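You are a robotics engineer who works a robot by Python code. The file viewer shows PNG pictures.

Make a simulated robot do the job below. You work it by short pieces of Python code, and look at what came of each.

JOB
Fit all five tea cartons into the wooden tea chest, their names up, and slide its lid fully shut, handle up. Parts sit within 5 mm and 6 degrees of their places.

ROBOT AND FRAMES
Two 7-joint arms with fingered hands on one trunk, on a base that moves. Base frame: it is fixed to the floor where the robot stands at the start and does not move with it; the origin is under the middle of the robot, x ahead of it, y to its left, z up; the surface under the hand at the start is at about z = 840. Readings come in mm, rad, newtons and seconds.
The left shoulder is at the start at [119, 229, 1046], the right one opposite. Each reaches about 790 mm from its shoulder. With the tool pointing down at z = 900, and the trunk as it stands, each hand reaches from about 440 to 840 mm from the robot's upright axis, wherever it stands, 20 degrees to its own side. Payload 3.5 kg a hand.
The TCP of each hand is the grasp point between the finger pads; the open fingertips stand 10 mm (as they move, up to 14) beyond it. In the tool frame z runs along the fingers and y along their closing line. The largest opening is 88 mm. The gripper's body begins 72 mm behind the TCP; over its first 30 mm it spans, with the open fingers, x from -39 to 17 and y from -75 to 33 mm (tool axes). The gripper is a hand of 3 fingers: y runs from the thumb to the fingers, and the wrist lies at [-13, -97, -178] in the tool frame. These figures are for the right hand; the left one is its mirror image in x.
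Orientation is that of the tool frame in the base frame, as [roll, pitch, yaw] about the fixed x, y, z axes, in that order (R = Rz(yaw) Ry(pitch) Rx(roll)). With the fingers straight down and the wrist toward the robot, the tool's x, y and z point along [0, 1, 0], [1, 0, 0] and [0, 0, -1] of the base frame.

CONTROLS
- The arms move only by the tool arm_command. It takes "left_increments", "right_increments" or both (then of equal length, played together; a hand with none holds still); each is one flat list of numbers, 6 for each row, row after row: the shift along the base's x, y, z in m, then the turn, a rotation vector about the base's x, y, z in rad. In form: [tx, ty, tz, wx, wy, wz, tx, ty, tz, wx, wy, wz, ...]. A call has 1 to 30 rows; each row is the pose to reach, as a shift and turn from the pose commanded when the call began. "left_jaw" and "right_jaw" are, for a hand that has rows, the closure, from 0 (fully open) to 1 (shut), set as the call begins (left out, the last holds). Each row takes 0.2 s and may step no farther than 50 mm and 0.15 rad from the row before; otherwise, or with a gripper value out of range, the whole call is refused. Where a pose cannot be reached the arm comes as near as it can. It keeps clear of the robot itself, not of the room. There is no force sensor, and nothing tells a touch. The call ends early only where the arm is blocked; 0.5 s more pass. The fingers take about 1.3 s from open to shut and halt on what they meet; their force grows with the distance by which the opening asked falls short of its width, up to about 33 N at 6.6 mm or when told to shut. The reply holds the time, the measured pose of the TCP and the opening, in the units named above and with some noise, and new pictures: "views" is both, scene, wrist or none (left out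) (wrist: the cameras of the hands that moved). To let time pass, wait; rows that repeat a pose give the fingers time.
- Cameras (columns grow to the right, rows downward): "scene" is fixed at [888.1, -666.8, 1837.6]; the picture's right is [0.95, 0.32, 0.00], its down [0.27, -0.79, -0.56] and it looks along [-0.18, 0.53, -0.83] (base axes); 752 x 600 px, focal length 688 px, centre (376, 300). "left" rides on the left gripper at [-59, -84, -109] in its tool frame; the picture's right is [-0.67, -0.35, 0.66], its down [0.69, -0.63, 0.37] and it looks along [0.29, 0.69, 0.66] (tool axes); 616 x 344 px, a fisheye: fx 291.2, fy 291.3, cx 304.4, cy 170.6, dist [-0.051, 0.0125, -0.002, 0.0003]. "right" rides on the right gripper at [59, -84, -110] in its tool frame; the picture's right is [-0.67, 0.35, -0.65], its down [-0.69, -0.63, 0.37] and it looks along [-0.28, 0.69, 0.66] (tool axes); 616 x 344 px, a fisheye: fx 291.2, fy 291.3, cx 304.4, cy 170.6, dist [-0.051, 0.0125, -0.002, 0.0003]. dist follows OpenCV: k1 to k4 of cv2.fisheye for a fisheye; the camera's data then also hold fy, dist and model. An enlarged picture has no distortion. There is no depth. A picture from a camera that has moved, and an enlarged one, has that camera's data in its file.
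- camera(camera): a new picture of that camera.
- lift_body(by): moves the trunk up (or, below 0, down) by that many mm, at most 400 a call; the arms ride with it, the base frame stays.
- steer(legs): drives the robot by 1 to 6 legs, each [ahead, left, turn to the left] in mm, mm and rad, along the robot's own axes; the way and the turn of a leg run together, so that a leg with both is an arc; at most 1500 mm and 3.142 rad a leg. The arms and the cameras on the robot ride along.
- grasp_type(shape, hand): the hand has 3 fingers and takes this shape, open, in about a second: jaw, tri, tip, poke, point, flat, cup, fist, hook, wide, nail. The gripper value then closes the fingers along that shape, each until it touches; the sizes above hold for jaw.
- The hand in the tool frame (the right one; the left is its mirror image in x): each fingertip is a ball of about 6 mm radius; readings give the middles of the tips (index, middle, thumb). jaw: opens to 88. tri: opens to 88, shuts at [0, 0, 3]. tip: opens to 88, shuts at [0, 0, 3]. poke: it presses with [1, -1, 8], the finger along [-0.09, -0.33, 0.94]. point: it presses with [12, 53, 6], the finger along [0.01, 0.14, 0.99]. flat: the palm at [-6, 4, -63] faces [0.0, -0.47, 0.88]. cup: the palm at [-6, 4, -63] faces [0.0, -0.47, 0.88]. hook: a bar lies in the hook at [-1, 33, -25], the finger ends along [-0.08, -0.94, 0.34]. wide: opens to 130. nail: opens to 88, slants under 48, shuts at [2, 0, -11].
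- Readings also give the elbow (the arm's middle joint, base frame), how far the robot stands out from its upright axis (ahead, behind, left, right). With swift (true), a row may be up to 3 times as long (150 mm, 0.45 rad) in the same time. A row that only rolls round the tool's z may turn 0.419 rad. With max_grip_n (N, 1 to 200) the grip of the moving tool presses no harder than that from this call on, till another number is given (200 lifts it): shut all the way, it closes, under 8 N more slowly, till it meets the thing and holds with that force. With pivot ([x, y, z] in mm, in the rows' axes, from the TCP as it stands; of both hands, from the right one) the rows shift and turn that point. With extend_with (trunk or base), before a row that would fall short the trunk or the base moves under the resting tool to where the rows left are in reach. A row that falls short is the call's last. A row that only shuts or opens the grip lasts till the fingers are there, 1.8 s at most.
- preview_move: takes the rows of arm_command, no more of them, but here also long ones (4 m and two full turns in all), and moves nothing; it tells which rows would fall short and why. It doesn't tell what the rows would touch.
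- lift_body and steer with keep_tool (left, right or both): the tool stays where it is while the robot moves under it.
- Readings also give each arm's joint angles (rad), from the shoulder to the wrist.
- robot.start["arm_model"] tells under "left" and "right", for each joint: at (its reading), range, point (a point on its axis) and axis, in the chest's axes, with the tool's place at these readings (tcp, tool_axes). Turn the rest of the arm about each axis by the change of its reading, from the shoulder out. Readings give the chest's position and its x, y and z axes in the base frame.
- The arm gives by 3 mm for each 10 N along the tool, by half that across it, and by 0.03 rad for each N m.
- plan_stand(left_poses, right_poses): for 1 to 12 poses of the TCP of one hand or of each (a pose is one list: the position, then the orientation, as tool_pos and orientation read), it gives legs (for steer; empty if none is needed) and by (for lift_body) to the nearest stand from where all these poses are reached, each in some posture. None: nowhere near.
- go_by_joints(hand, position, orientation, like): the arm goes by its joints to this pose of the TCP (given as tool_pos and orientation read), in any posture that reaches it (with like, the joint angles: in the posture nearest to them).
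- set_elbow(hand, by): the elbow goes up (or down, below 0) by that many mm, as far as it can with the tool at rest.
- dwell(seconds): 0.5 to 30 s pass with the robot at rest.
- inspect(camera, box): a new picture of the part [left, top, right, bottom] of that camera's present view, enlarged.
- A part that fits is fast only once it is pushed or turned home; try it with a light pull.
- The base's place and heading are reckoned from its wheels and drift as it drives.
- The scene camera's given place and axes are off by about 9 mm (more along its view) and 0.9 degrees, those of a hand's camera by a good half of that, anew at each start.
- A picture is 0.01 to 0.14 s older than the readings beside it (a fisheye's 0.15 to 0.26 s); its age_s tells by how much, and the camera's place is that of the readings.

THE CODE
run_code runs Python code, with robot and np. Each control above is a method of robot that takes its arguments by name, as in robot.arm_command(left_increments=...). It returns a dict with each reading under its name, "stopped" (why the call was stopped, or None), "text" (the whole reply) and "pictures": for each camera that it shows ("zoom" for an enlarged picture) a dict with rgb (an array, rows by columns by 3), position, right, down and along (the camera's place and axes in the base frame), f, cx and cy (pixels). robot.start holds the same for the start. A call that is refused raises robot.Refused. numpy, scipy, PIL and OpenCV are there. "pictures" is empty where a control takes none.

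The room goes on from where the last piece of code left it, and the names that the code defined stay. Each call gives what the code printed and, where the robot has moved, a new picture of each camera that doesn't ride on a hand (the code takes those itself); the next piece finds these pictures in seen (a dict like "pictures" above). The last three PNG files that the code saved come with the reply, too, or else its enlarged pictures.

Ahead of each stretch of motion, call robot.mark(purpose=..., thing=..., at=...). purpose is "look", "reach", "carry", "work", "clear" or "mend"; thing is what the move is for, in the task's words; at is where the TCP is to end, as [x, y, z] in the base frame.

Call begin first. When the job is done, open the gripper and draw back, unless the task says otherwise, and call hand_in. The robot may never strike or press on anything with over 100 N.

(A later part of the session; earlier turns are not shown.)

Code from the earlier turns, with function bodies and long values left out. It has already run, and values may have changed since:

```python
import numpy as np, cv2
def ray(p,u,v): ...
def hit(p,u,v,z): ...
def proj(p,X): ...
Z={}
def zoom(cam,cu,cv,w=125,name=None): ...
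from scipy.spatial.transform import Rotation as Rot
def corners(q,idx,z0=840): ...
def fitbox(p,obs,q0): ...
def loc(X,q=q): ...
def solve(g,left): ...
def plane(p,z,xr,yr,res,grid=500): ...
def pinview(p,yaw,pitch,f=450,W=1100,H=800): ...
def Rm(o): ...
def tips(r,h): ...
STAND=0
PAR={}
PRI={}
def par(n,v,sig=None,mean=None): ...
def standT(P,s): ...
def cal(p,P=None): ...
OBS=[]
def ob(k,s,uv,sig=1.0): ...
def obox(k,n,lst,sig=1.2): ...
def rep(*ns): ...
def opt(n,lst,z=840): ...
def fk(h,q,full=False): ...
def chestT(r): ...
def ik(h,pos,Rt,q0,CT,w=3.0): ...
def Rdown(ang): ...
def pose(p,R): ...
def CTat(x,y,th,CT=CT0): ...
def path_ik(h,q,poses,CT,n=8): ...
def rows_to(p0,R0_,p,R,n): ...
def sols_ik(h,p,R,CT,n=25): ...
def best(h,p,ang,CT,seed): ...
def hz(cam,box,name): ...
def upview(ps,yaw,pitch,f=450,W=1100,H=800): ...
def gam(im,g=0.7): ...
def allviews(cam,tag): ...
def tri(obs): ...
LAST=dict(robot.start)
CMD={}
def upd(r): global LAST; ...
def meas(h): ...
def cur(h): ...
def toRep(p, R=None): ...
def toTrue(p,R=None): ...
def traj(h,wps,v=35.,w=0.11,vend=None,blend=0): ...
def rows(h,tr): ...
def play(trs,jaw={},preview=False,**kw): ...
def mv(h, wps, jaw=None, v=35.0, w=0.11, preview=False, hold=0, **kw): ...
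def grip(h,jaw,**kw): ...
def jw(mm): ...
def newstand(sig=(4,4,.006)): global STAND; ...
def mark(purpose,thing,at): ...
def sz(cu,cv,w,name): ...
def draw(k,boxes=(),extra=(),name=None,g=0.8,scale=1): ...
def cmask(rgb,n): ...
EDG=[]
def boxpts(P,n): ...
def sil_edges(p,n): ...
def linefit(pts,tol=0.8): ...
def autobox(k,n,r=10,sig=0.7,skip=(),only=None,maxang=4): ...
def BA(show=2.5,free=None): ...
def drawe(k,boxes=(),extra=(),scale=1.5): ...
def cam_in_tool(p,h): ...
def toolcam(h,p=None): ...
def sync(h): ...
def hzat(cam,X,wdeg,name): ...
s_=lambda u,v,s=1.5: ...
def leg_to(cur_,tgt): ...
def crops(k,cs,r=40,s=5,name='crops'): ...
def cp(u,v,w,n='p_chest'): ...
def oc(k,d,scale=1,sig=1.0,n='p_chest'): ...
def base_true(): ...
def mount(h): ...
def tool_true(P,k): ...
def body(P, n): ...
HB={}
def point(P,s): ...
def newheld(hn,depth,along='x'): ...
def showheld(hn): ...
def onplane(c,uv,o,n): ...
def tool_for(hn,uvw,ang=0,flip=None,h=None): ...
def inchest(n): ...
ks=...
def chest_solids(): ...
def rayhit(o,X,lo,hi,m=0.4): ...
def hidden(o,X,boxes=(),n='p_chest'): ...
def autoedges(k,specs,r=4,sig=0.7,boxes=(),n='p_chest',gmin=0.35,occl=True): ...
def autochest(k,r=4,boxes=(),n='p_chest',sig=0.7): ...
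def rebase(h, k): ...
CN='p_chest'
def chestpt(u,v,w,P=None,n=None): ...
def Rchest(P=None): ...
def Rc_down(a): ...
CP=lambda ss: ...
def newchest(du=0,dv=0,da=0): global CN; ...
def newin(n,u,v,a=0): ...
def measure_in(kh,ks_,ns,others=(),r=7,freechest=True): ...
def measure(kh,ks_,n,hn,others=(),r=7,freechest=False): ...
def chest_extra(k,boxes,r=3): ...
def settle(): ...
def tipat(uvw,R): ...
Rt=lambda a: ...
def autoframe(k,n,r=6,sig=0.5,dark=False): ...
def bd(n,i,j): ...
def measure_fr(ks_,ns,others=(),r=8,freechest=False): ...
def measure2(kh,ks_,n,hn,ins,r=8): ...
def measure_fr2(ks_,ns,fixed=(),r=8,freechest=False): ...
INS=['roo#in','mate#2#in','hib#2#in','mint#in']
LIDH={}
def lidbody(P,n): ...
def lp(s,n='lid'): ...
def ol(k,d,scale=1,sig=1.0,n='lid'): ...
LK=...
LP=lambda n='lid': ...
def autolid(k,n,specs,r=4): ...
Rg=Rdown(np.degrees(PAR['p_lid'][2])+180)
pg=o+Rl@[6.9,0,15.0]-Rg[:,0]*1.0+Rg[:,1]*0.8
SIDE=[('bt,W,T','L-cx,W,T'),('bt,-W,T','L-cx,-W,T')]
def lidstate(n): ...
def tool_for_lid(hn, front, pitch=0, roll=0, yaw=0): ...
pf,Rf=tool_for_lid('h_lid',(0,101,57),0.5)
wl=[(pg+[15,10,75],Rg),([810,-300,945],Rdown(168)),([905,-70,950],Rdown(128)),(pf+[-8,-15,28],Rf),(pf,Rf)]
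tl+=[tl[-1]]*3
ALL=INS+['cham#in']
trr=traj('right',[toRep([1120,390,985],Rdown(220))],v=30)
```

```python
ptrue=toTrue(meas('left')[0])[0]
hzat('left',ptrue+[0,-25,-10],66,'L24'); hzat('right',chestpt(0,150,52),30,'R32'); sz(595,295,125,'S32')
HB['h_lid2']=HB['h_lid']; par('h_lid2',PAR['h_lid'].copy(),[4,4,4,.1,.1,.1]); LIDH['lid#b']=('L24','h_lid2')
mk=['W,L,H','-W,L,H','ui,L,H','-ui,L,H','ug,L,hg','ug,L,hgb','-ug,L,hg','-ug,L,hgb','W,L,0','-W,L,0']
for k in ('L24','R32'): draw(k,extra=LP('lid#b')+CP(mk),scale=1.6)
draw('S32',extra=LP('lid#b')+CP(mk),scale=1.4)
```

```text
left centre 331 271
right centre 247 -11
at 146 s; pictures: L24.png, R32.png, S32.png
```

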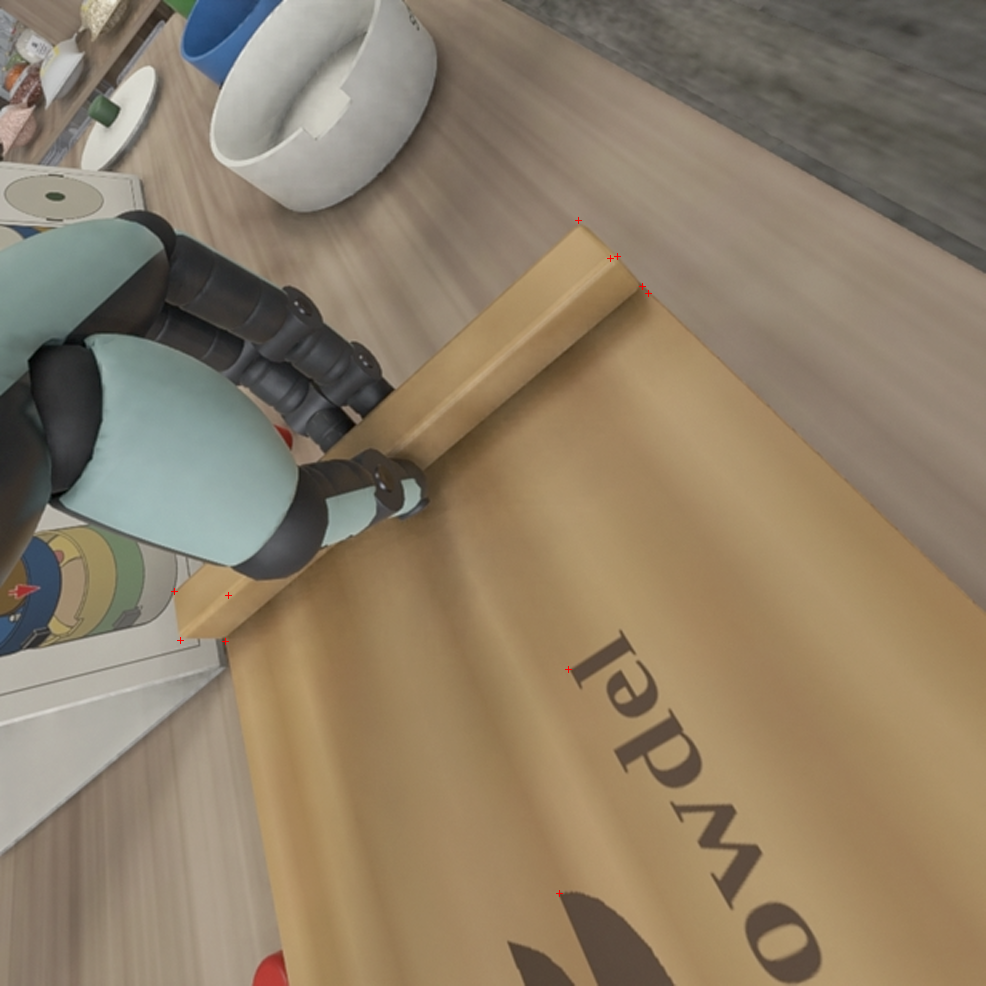

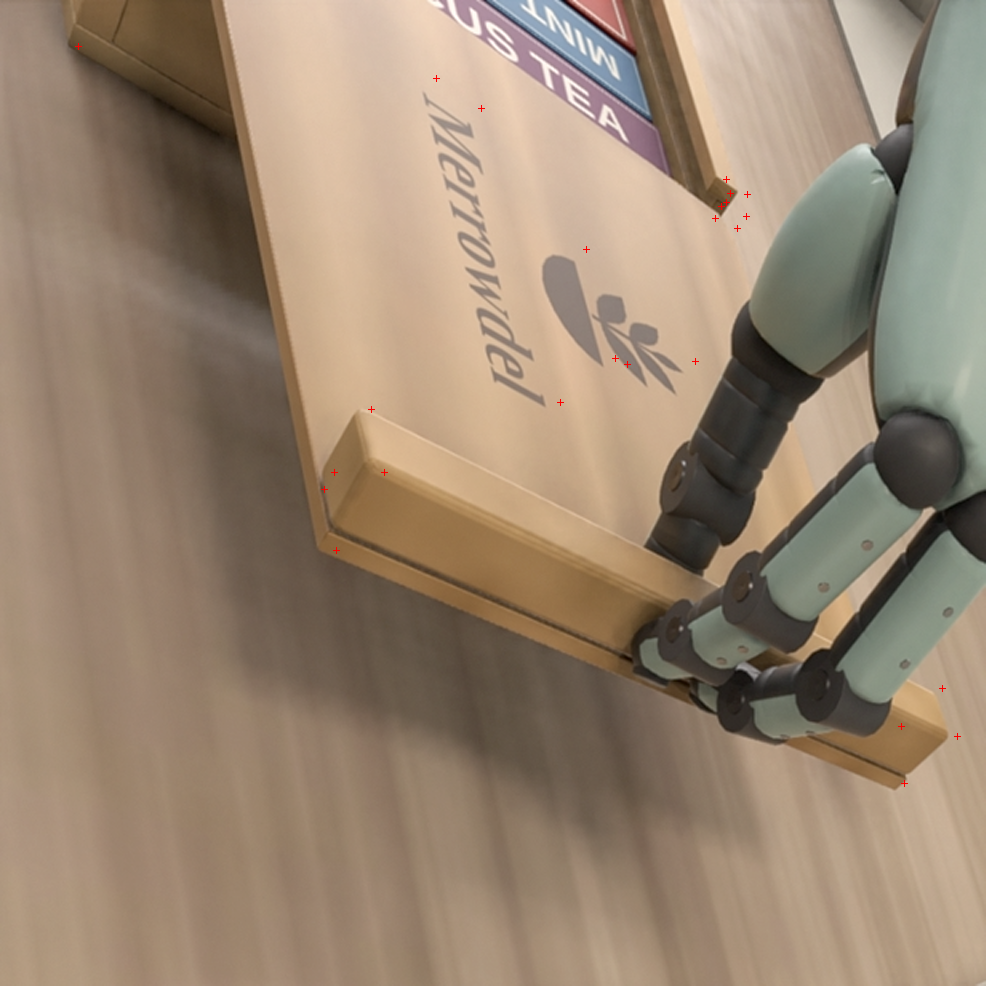

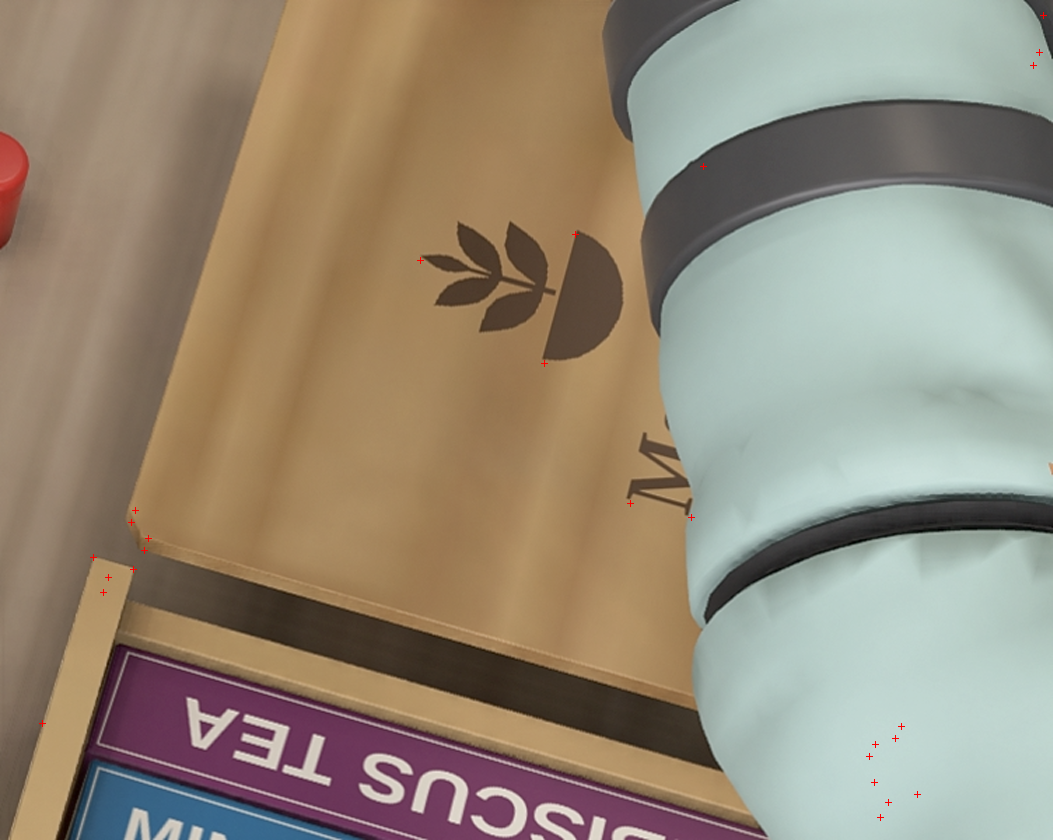

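```python
p0=robot.camera(camera='right')['pictures']['right']; p0['cam']='right'; p0['stand']=STAND
print(proj(cal(p0),[chestpt(72,92,53),chestpt(-72,92,53),chestpt(0,92,53),chestpt(72,280,53)]))
def hzb(cam,b,name):
    p=hz(cam,b,name); p['pose']='e_%s_%d'%(cam,int(LAST['clock']*10))
    if p['pose'] not in PAR: par(p['pose'],np.zeros(6),[1.5,1.5,1.5,.006,.006,.006])
    print(name,p['f']); return p
PRI[Z['R32']['pose']]=(np.zeros(6),np.array([1.5,1.5,1.5,.006,.006,.006]))
hzb('right',[150,0,330,8],'R33'); draw('R33',extra=LP('lid#b')+CP(mk),scale=1.7)
```

```text
[[204.99 -44.99]
 [277.23 -15.  ]
 [243.33 -30.24]
 [208.46  33.41]]
R33 758.9
at 146 s; pictures: R33.png
```

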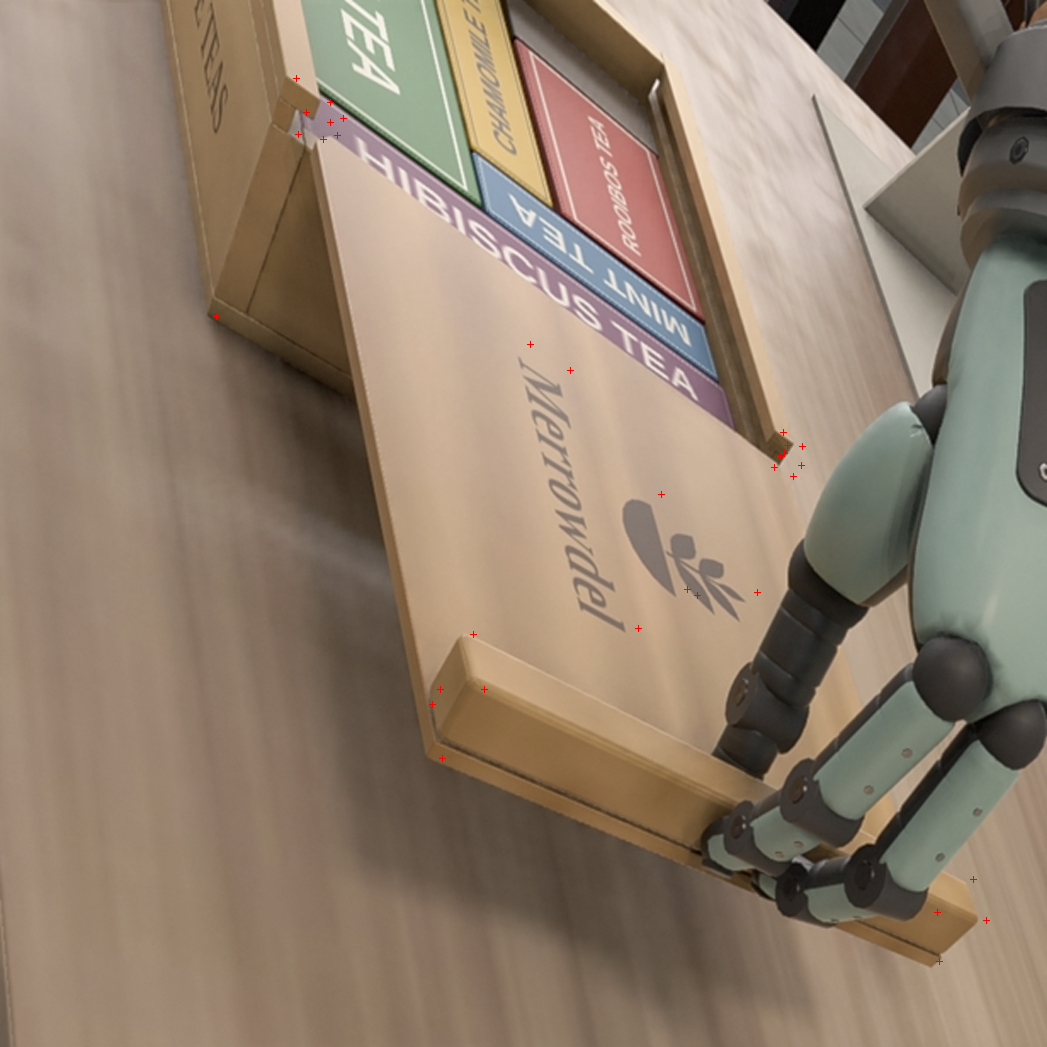

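```python
n='lid#b'
ol('S32',{'A':(577,230),'B':(542,358),'C':(420,258),'E':(627,498),'L-cx,-W,T':(129,508),'L,cy-W,T':(143,535),'L,cy-W,0':(141,547)},1.4,n=n)
ol('R33',{'A':(676,597),'B':(645,500),'C':(740,622),'D':(625,632),'E':(561,374),'F':(518,357),'0,W,0':(426,756),'0,-W,0':(935,967),'L-cx,W,T':(317,150),'L,W-cy,T':(326,137)},1.7,n=n)
oc('R33',{'W,L,0':(208,313),'W,L,H':(287,77),'ui,L,H':(321,99),'-ui,L,H':(774,430),'-W,L,H':(793,445)},1.7,1.0,n=CN)
ol('L24',{'D':(570,670),'A':(559,893),'bt,W,T':(641,287),'bt,-W,T':(227,639)},1.6,n=n)
fr=['h_lid2',Z['L24']['pose'],Z['R33']['pose']]; BA(free=fr)
hzb('right',[147,0,263,4],'R34')
def lid_edges(n,kS,kR,kL,r=3):
    out=[]
    for k in kS: out+=autolid(k,n,[('bt,-W,T','L-cx,-W,T'),('L,W-cy,0','L,cy-W,0')],r)
    for k in kR:
        out+=autolid(k,n,[('bt,W,0','L-cx,W,0'),('L,W-cy,T','L,cy-W,T'),('0,W,0','0,-W,0')],r)
        for m in ('mate#2#in','roo#in','mint#in'): autoframe(k,m,3)
        out+=autoedges(k,[(cp(*a.split(','),n=CN),cp(*b.split(','),n=CN)) for a,b in (('W,L,0','W,-L,0'),('-W,L,H','-W,-L,H'),('W,L,H','W,-L,H'),('W,L,H','ui,L,H'),('ui,L,H','ui,-vi,H'),('-ui,L,H','-ui,-vi,H'))],r,0.7,occl=False)
    for k in kL: out+=autolid(k,n,SIDE,r)
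    print(len(out))
lid_edges(n,['S32'],['R33','R34'],['L24']); BA(free=fr); showheld('h_lid2'); lidstate(n); [print(PAR[f][:3],np.degrees(PAR[f][3:])) for f in fr[1:]]
drawe('R34',extra=LP(n)+CP(mk),scale=1.7); drawe('S32',extra=LP(n)+CP(mk),scale=1.4)
```

```text
rms 2.31 n 26
  big R33 ['lid#b:B'] [2.46 2.9 ]
  big R33 ['lid#b:C'] [  3.05 -11.85]
  big R33 ['lid#b:E'] [-2.18  5.77]
  big R33 ['lid#b:L-cx,W,T'] [ 0.43 -5.83]
  big R33 ['lid#b:L,W-cy,T'] [ 3.11 -0.03]
R34 1093.3
16
rms 1.79 n 47
  big S32 ['lid#b:E'] [-0.8   2.96]
  big R33 ['lid#b:B'] [2.09 3.26]
  big R33 ['lid#b:C'] [  2.71 -11.52]
  big R33 ['lid#b:E'] [-2.56  6.13]
  big R33 ['lid#b:0,-W,0'] [-2.57 -0.59]
  big R33 ['lid#b:L-cx,W,T'] [-0.   -5.38]
  big R33 ['lid#b:L,W-cy,T'] [2.68 0.4 ]
h_lid2 [ 2.88  4.68 15.36] [-1.47  2.24  0.38] +- [0.16 0.14 0.28] [0.16 0.14 0.11]
lid#b back mid [  0.93 292.83  59.21] front mid [ -1.02 101.5   54.79] front corners [ 68.33 100.78  55.31] [-70.37 102.22  54.27] rpy [  0.43   1.32 -90.58]
[ 0.84  1.32 -0.1 ] [ 0.22 -0.01 -0.17]
[-1.59  1.79  0.56] [-0.08  0.12  0.02]
at 146 s; pictures: R34.png, S32.png
```

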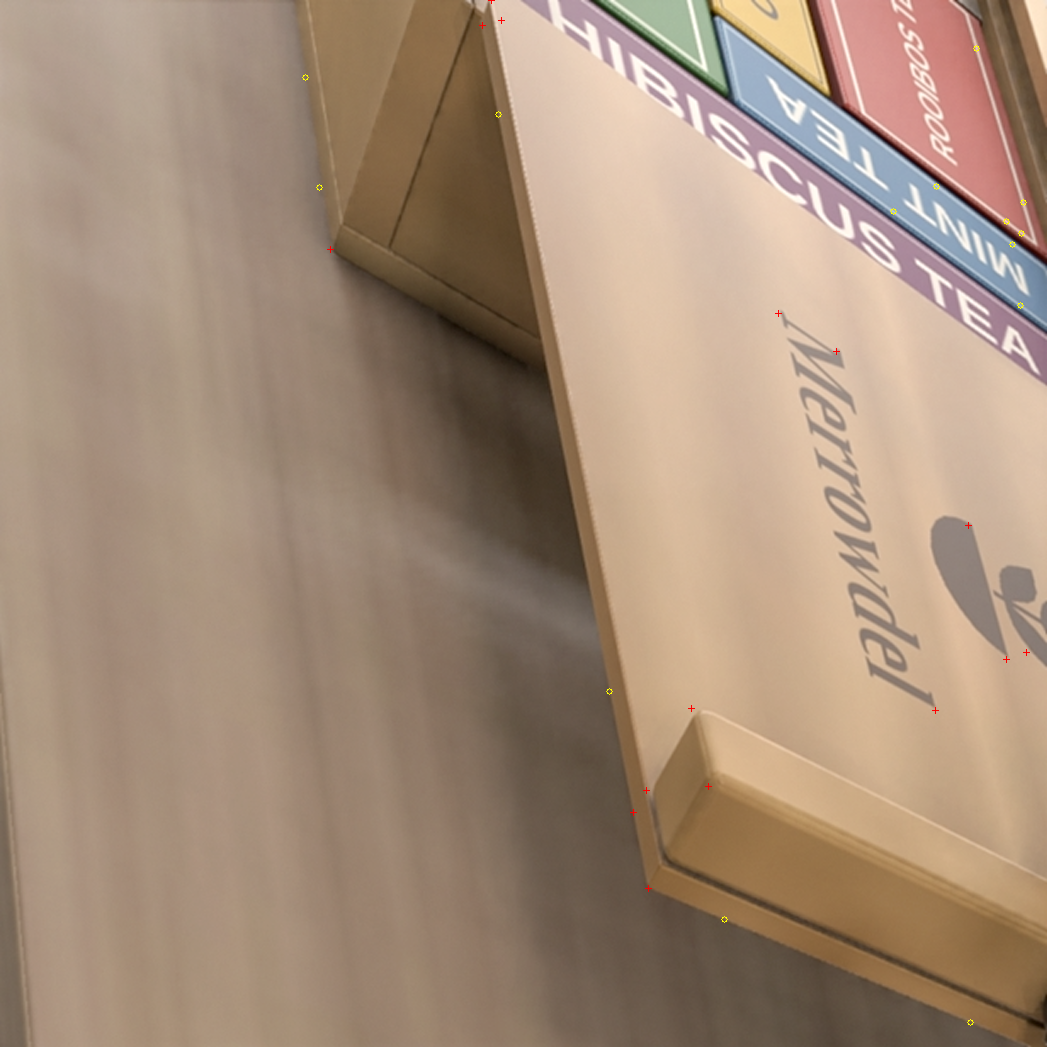

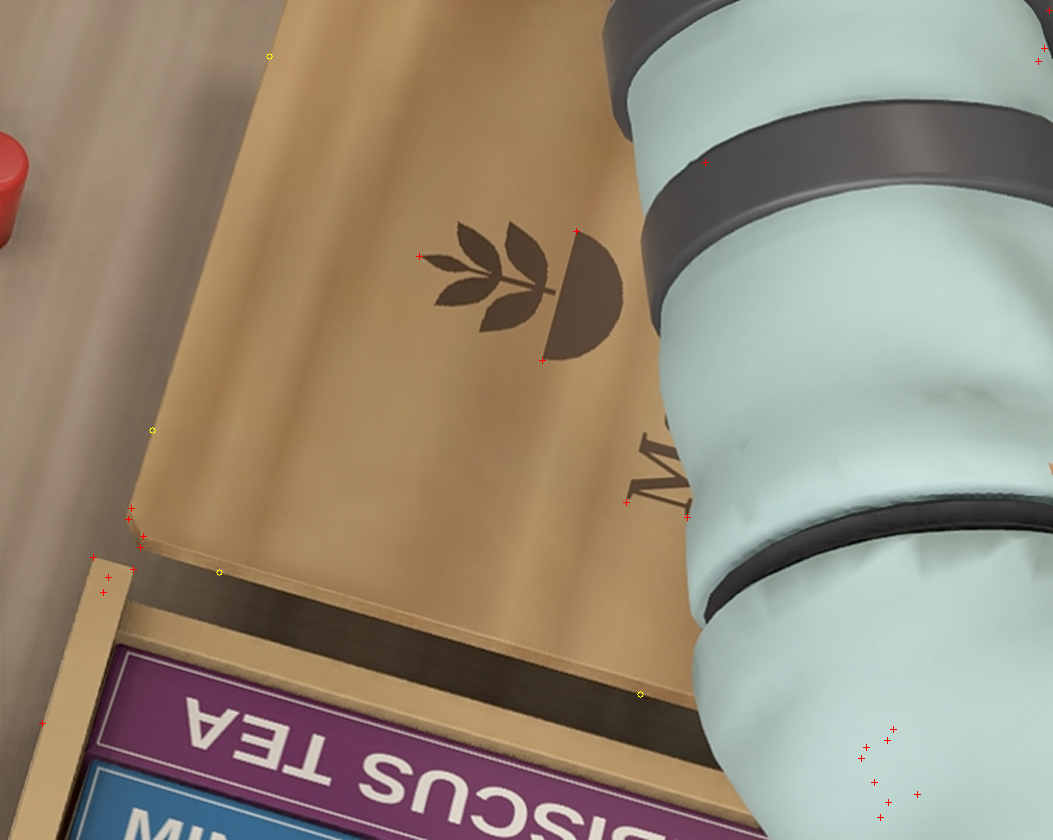

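```python
bad={('R33','lid#b:B'),('R33','lid#b:C'),('R33','lid#b:E'),('R33','lid#b:L-cx,W,T'),('R33','lid#b:L,W-cy,T'),('S32','lid#b:E')}
OBS[:]=[o for o in OBS if not(o[1][0]=='fn' and (o[0],o[1][2]) in bad)]
BA(free=fr); showheld('h_lid2'); lidstate('lid#b')
rebase('left','L24')
wp=[tool_for_lid('h_lid2',x,0.8) for x in ((0,97,55),(0,91.5,54.5))]
mv('left',wp,v=[3,2.5],w=0.02,hold=2)
def lidlook(tag,prev):
    n='lid#'+tag; hn='h_lid_'+tag; kL,kR,kR2,kS='L_'+tag,'R_'+tag,'Rb_'+tag,'S_'+tag
    hzat('left',toTrue(meas('left')[0])[0]+[0,-25,-10],66,kL); hzb('right',[150,0,330,8],kR); hzb('right',[140,0,280,4],kR2); sz(590,305,125,kS)
    HB[hn]=HB['h_lid']; par(hn,PAR[prev].copy(),[1.5,1.5,1.5,.03,.03,.03]); LIDH[n]=(kL,hn)
    PAR[Z[kR]['pose']]=PAR[Z['R33']['pose']].copy()
    fr=[hn,Z[kL]['pose'],Z[kR]['pose']]
    for r in (6,3): lid_edges(n,[kS],[kR,kR2],[kL],r); BA(free=fr,show=3.5)
    showheld(hn); lidstate(n); print(PAR[fr[1]][:3],PAR[fr[2]][:3])
    drawe(kR2,extra=LP(n)+CP(mk),scale=1.7); drawe(kS,extra=LP(n)+CP(mk),scale=1.4)
    return n,hn,kL
n,hn,kL=lidlook('c','h_lid2')
```

```text
rms 0.81 n 41
h_lid2 [ 2.86  4.68 15.37] [-1.47  2.26  0.41] +- [0.16 0.14 0.28] [0.16 0.14 0.11]
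lid#b back mid [  1.01 292.74  59.16] front mid [ -1.1  101.41  54.79] front corners [ 68.25 100.64  55.28] [-70.44 102.19  54.3 ] rpy [  0.4    1.31 -90.63]
left at [956.9 161.2 911.9] err [ 1.27 -1.7  -0.98] [-0.58  0.37  0.64] grip 5.1 q [ 2.03  0.07 -1.15  0.92  2.13 -1.3   0.05]
left centre 330 272
R_c 758.9
Rb_c 911.5
11
rms 1.22 n 13
  big R_c ['ui,L,H', 'ui,-vi,H'] [-2.44 -2.62]
14
rms 1.2 n 17
h_lid_c [ 2.91  2.97 15.73] [-1.27  1.93  1.37] +- [1.5  0.74 0.8 ] [0.21 0.29 0.35]
lid#c back mid [  1.44 279.15  56.71] front mid [ 0.3  87.77 56.36] front corners [69.65 87.36 56.44] [-69.05  88.18  56.28] rpy [  0.07   0.1  -90.34]
[-0.04 -0.37 -0.07] [-1.3   4.81  1.38]
at 148 s; pictures: scene, Rb_c.png, S_c.png
```

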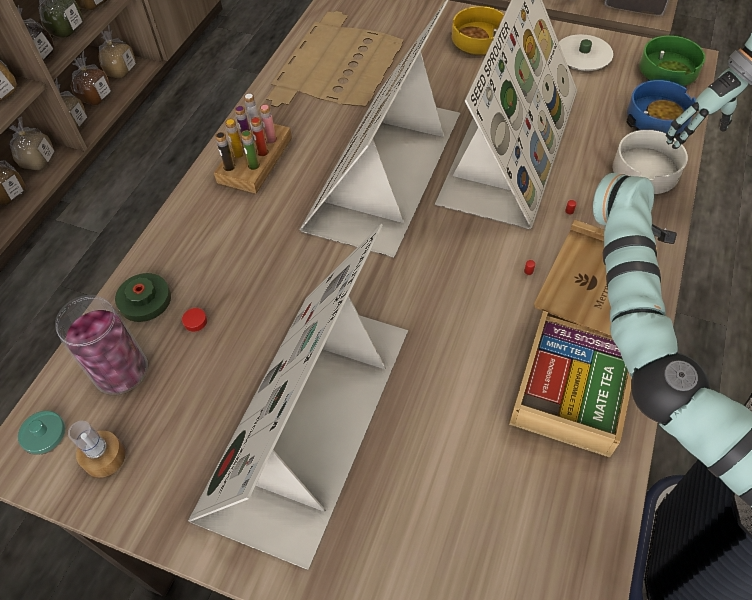

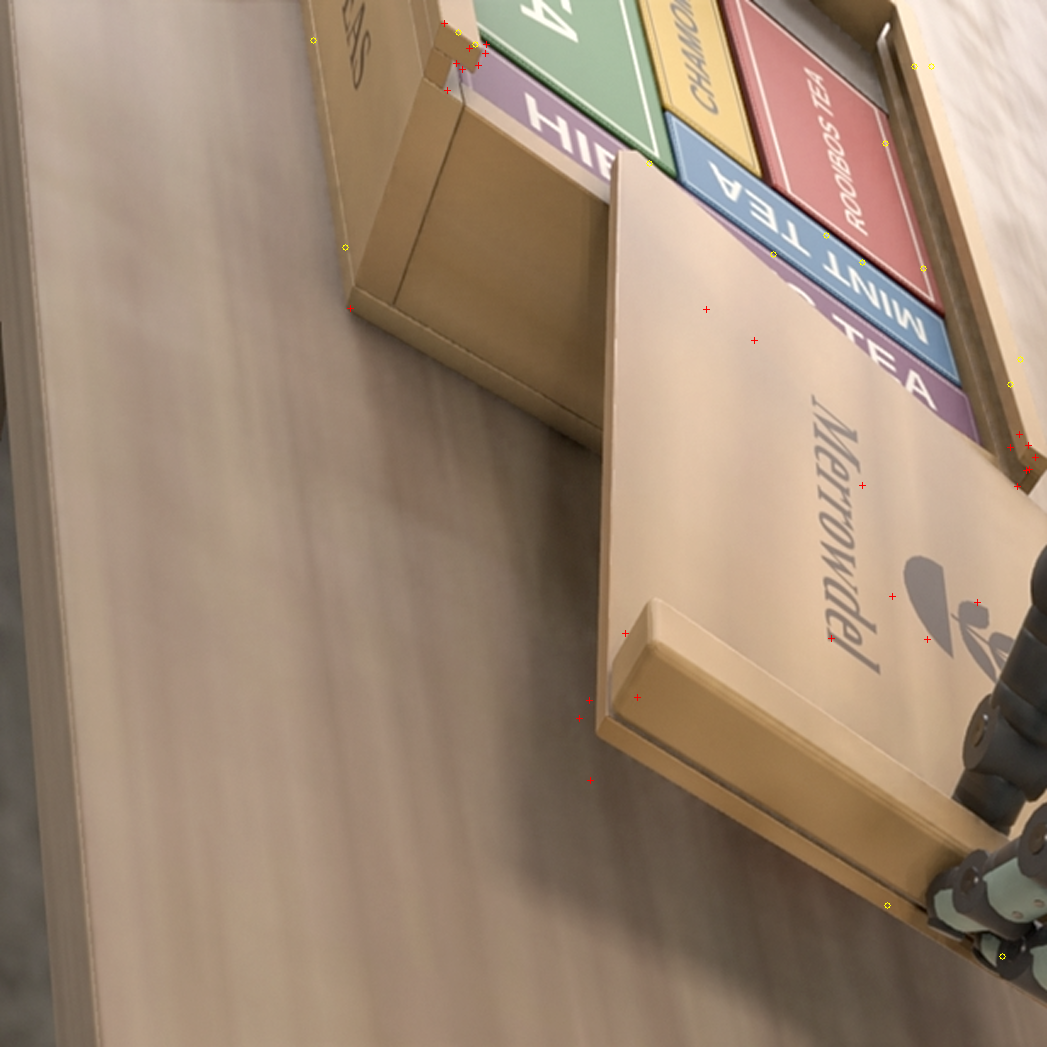

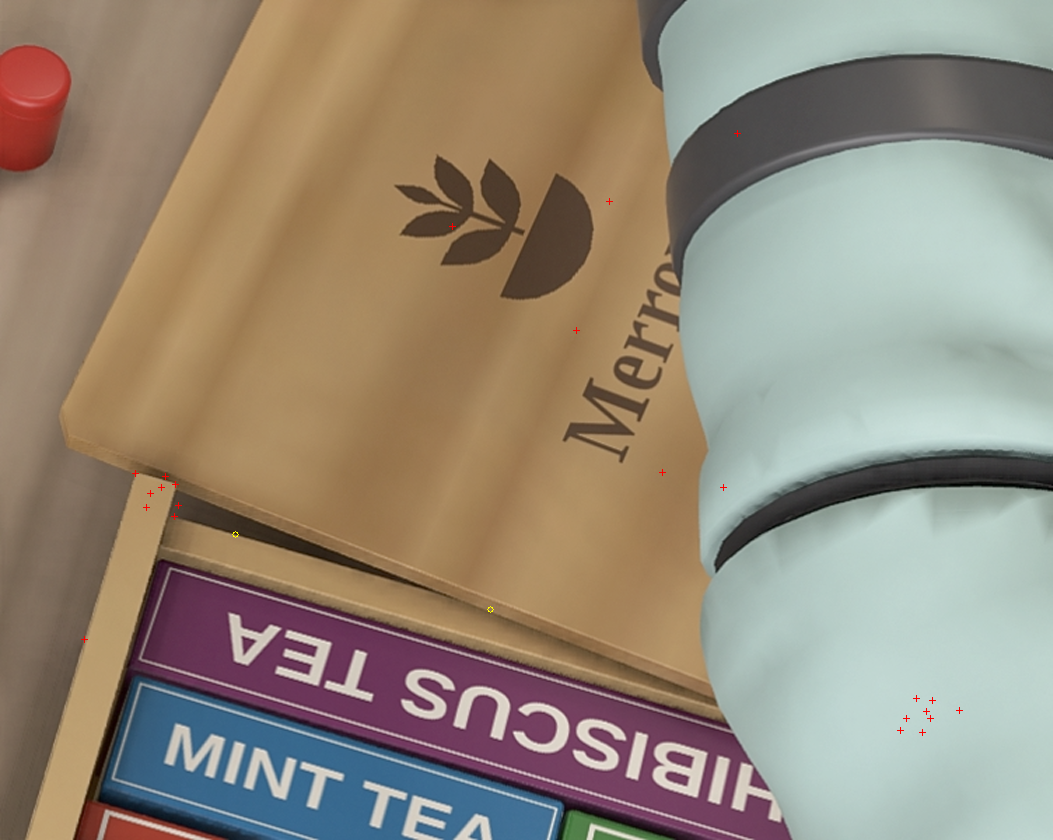

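```python
EDG[:]=[e for e in EDG if e[0] not in('L_c','R_c','Rb_c','S_c')]
print(LAST['left_fingertips'],LAST['left_grip_width'])
draw('L_c',scale=1.6); draw('R_c',scale=1.7)
sz(576,385,175,'S33'); draw('S33',extra=CP(ks+['-W,-L,H','-W,-L,0','W,-L,0']),scale=1.2)
```

```text
[[-5.0, 6.0, 3.1], [6.6, 8.3, 2.8], [1.4, -13.2, 1.9]] 5.1
at 148 s; pictures: L_c.png, R_c.png, S33.png
```

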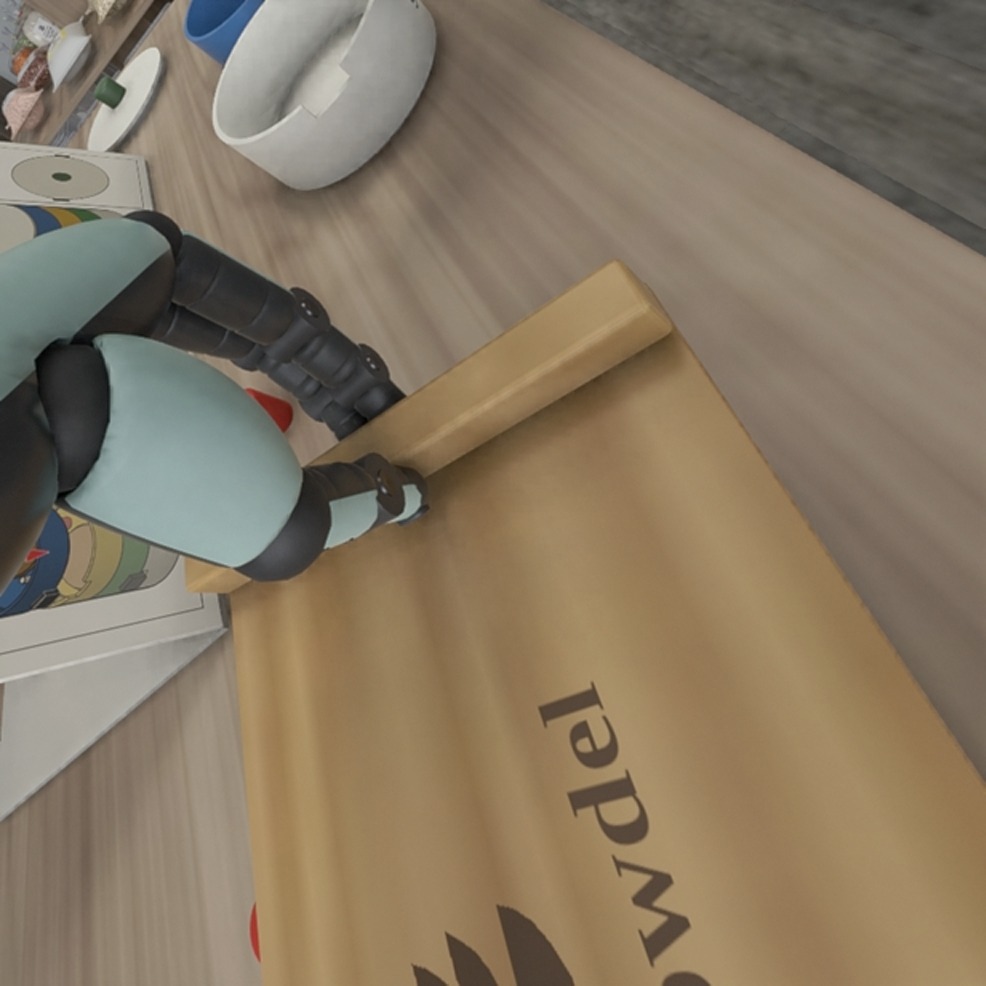

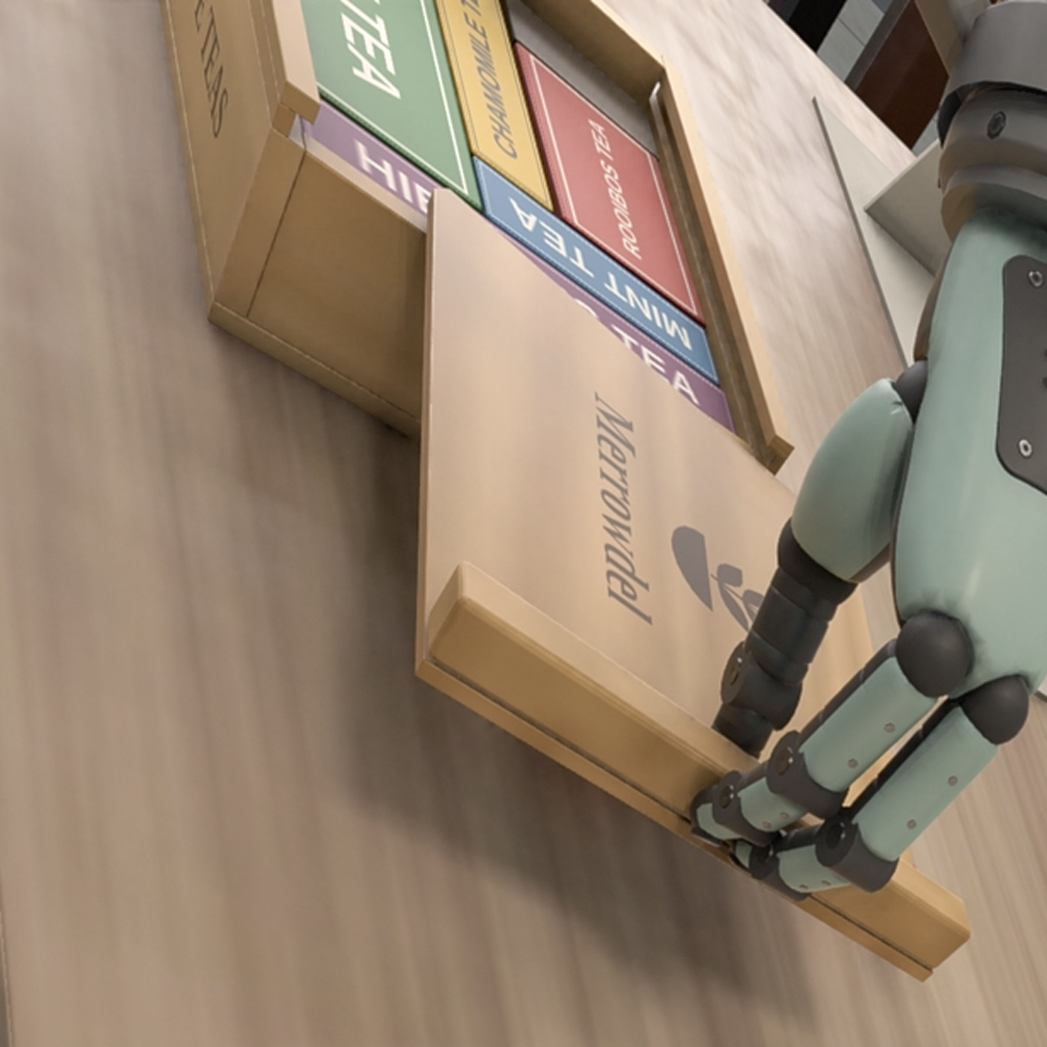

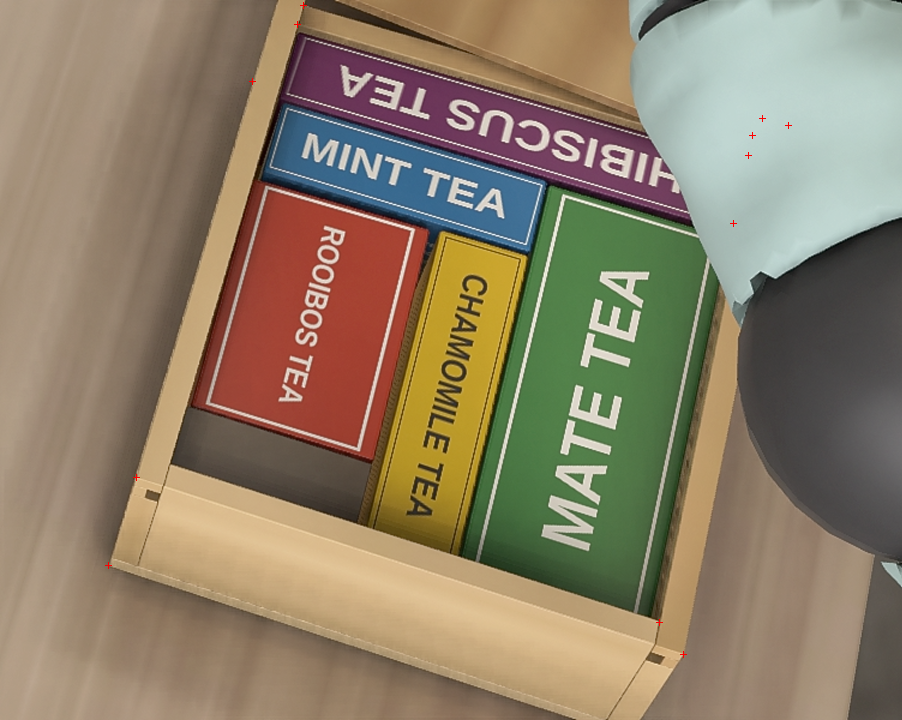

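```python
n='lid#c'; hn='h_lid_c'; par(hn,PAR['h_lid2']+[0,0,0,0,0,.14],[4,4,4,.1,.1,.2])
ol('L_c',{'D':(538,708),'A':(498,906),'bt,W,T':(674,328),'bt,-W,T':(229,594)},1.6,n=n)
ol('S_c',{'A':(556,174),'B':(500,296),'C':(394,185),'E':(562,440),'F':(625,464),'L-cx,-W,T':(59,409),'L,cy-W,T':(70,437),'L,cy-W,0':(68,449)},1.4,n=n)
ol('R_c',{'A':(712,613),'D':(652,626),'F':(595,392),'0,W,0':(415,674),'0,-W,0':(923,982),'L-cx,W,T':(434,189),'L,W-cy,T':(447,190)},1.7,n=n)
oc('R_c',{'W,L,0':(208,318),'W,L,H':(287,81),'ui,L,H':(321,103),'-ui,L,H':(774,432),'-W,L,H':(794,447)},1.7,1.0,n=CN)
fr=[hn,Z['L_c']['pose'],Z['R_c']['pose']]; BA(free=fr)
lid_edges(n,['S_c'],['R_c','Rb_c'],['L_c'],3); BA(free=fr); showheld(hn); lidstate(n); print(PAR[fr[1]][:3],PAR[fr[2]][:3])
drawe('S_c',extra=LP(n)+CP(mk),scale=1.4); drawe('Rb_c',extra=LP(n)+CP(mk),scale=1.7)
```

```text
rms 4.34 n 24
  big L_c ['lid#c:A'] [ 3.02 -0.9 ]
  big L_c ['lid#c:bt,W,T'] [-3.41 -1.86]
  big L_c ['lid#c:bt,-W,T'] [0.53 2.59]
  big S_c ['lid#c:E'] [-3.29  2.4 ]
  big S_c ['lid#c:F'] [-6.23 -0.64]
  big S_c ['lid#c:L,cy-W,T'] [-3.14 -0.83]
  big S_c ['lid#c:L,cy-W,0'] [-2.95 -1.53]
  big R_c ['lid#c:A'] [-6.67 -0.12]
  big R_c ['lid#c:D'] [-3.99  0.4 ]
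  big R_c ['lid#c:F'] [-12.58  -0.28]
  big R_c ['lid#c:0,W,0'] [3.01 0.1 ]
  big R_c ['lid#c:L-cx,W,T'] [-15.38  -3.1 ]
  big R_c ['lid#c:L,W-cy,T'] [-14.83  -2.74]
  big R_c ['W,L,0'] [3.03 1.38]
  big R_c ['W,L,H'] [ 3.62 -0.31]
  big R_c ['ui,L,H'] [3.79 1.34]
  big R_c ['-ui,L,H'] [4.76 1.36]
  big R_c ['-W,L,H'] [4.16 0.62]
12
rms 3.67 n 39
  big L_c ['lid#c:bt,W,T'] [-3.34 -1.74]
  big L_c ['lid#c:bt,-W,T'] [0.11 2.72]
  big S_c ['lid#c:E'] [-2.71  1.83]
  big S_c ['lid#c:F'] [-5.6  -1.26]
  big R_c ['lid#c:A'] [-7.72 -0.04]
  big R_c ['lid#c:D'] [-5.07  0.9 ]
  big R_c ['lid#c:F'] [-13.15  -0.06]
  big R_c ['lid#c:L-cx,W,T'] [-15.57  -2.46]
  big R_c ['lid#c:L,W-cy,T'] [-15.04  -2.23]
  big R_c ['W,L,0'] [3.4 3. ]
  big R_c ['W,L,H'] [3.85 2.03]
  big R_c ['ui,L,H'] [3.87 3.6 ]
  big R_c ['-ui,L,H'] [3.35 2.74]
  big R_c ['-W,L,H'] [2.71 1.98]
  big S_c ['lid#c:bt,-W,T', 'lid#c:L-cx,-W,T'] [ 1.97 -0.86]
  big R_c ['roo#in frame -1 1', 'roo#in frame 1 1'] [1.02 1.5 ]
  big R_c ['-W,L,H', '-W,-L,H'] [ 3.59 -0.03]
  big Rb_c ['roo#in frame -1 1', 'roo#in frame 1 1'] [1.   1.61]
  big Rb_c ['-W,L,H', '-W,-L,H'] [3.05 0.44]
h_lid_c [ 1.99  4.35 13.65] [-3.07 -0.72 10.08] +- [0.19 0.15 0.32] [0.18 0.16 0.13]
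lid#c back mid [  3.86 283.97  57.46] front mid [-24.41  94.92  48.19] front corners [44.05 84.49 51.95] [-92.88 105.34  44.43] rpy [  3.11   2.77 -98.51]
[ 1.23  2.42 -1.43] [ 0.4   1.28 -2.1 ]
at 148 s; pictures: S_c.png, Rb_c.png
```

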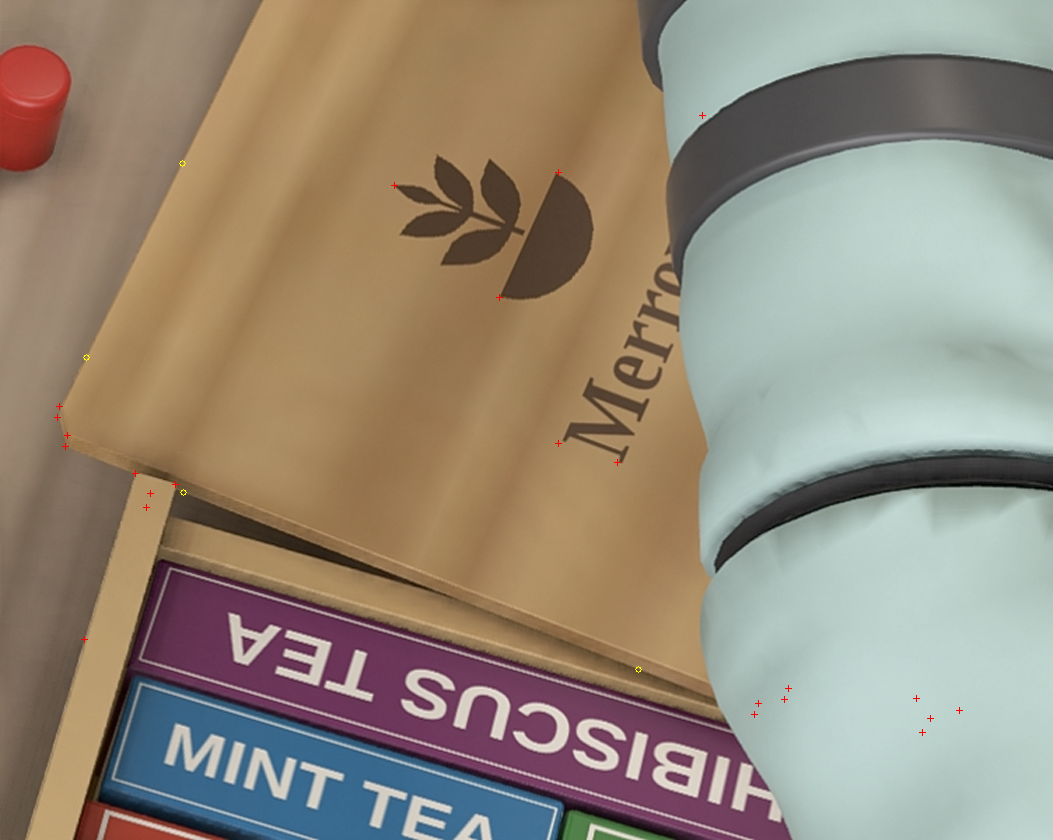

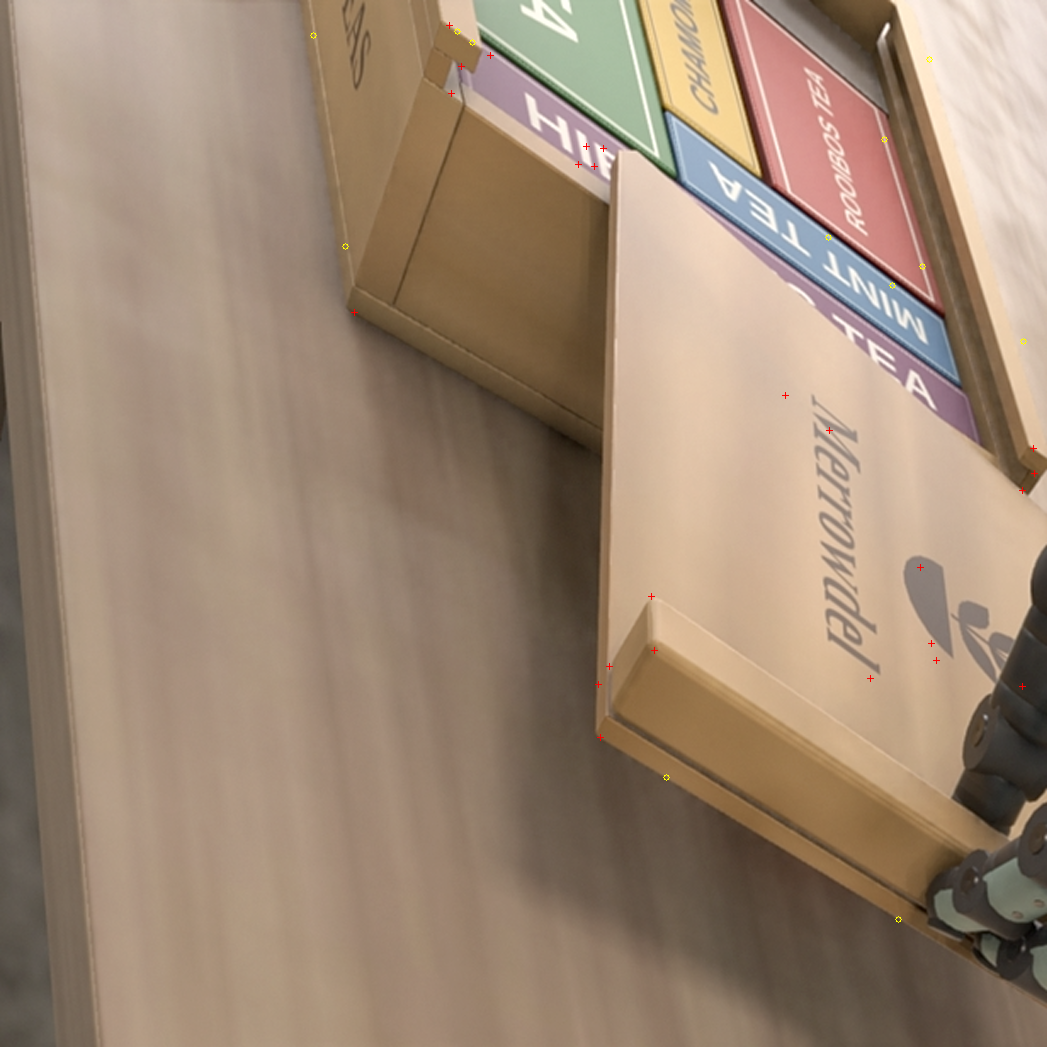

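```python
r=settle()
print(LAST.keys() if isinstance(LAST,dict) else type(LAST))
```

```text
dict_keys(['stopped', 'text', 'clock', 'left_tool_pos', 'left_orientation', 'left_grip_width', 'left_shape', 'left_fingertips', 'left_joint angles', 'left_elbow', 'right_tool_pos', 'right_orientation', 'right_grip_width', 'right_shape', 'right_fingertips', 'right_joint angles', 'right_elbow', 'trunk travel left (down, up)', 'robot x, y, heading', 'stands out', 'chest position', 'chest axes', 'pictures', 'arm_model', "left joints allow a turn about the tool's z of", "right joints allow a turn about the tool's z of", 'cut short'])
at 148 s; pictures: scene
```

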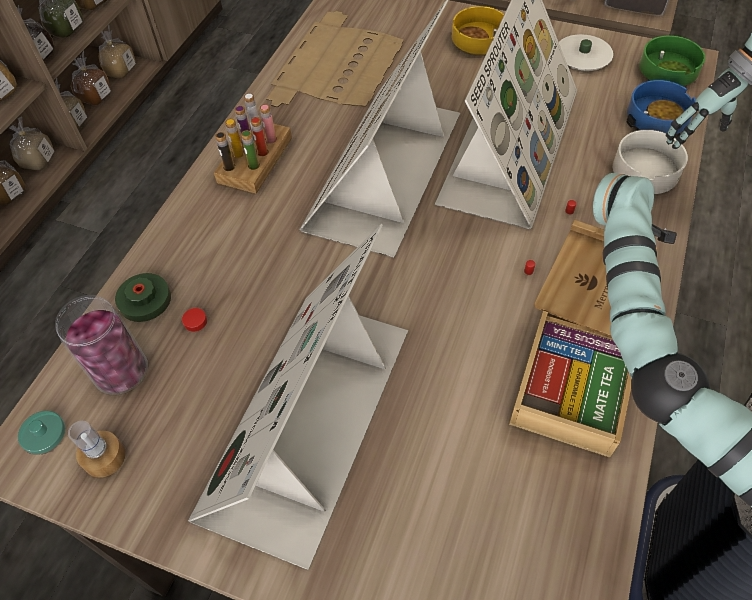

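```python
n='lid#d'; hn='h_lid_d'; kL,kR,kR2,kS='L_d','R_d','Rb_d','S_d'
hzat('left',toTrue(meas('left')[0])[0]+[0,-25,-10],66,kL); hzb('right',[150,0,330,8],kR); hzb('right',[140,0,280,4],kR2); sz(580,290,150,kS)
HB[hn]=HB['h_lid']; par(hn,PAR['h_lid_c'].copy(),[3,3,3,.1,.1,.1]); LIDH[n]=(kL,hn)
PAR[Z[kR]['pose']]=PAR[Z['R33']['pose']].copy()
print({k:PAR['logo'+k] for k in 'ABCDEF'}, LK, mk)
for k in (kL,kR,kS): print(Z[k]['rgb'].shape)
draw(kL,extra=LP(n),scale=1.7); draw(kR,extra=LP(n)+CP(mk),scale=1.7); draw(kS,extra=LP(n)+CP(mk),scale=1.4)
```

```text
left centre 329 272
R_d 758.9
Rb_d 911.5
{'A': array([90.86, -6.09]), 'B': array([124.38,  -5.91]), 'C': array([107.61, -33.88]), 'D': array([65.36, 14.67]), 'E': array([151.95,  16.19]), 'F': array([151.39,  27.79])} ['0,W,bh', 'bt,W,bh', 'bt,W,T', '0,W,0', 'bt,W,0', '0,-W,bh', 'bt,-W,bh', 'bt,-W,T', '0,-W,0', 'L-cx,W,T', 'L,W-cy,T', 'L,cy-W,T', 'L-cx,-W,T', 'L-cx,W,0', 'L,W-cy,0', 'L,cy-W,0', 'L-cx,-W,0', 'A', 'B', 'C', 'D', 'E', 'F'] ['W,L,H', '-W,L,H', 'ui,L,H', '-ui,L,H', 'ug,L,hg', 'ug,L,hgb', '-ug,L,hg', '-ug,L,hgb', 'W,L,0', '-W,L,0']
(616, 616, 3)
(616, 616, 3)
(600, 752, 3)
at 148 s; pictures: L_d.png, R_d.png, S_d.png
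```

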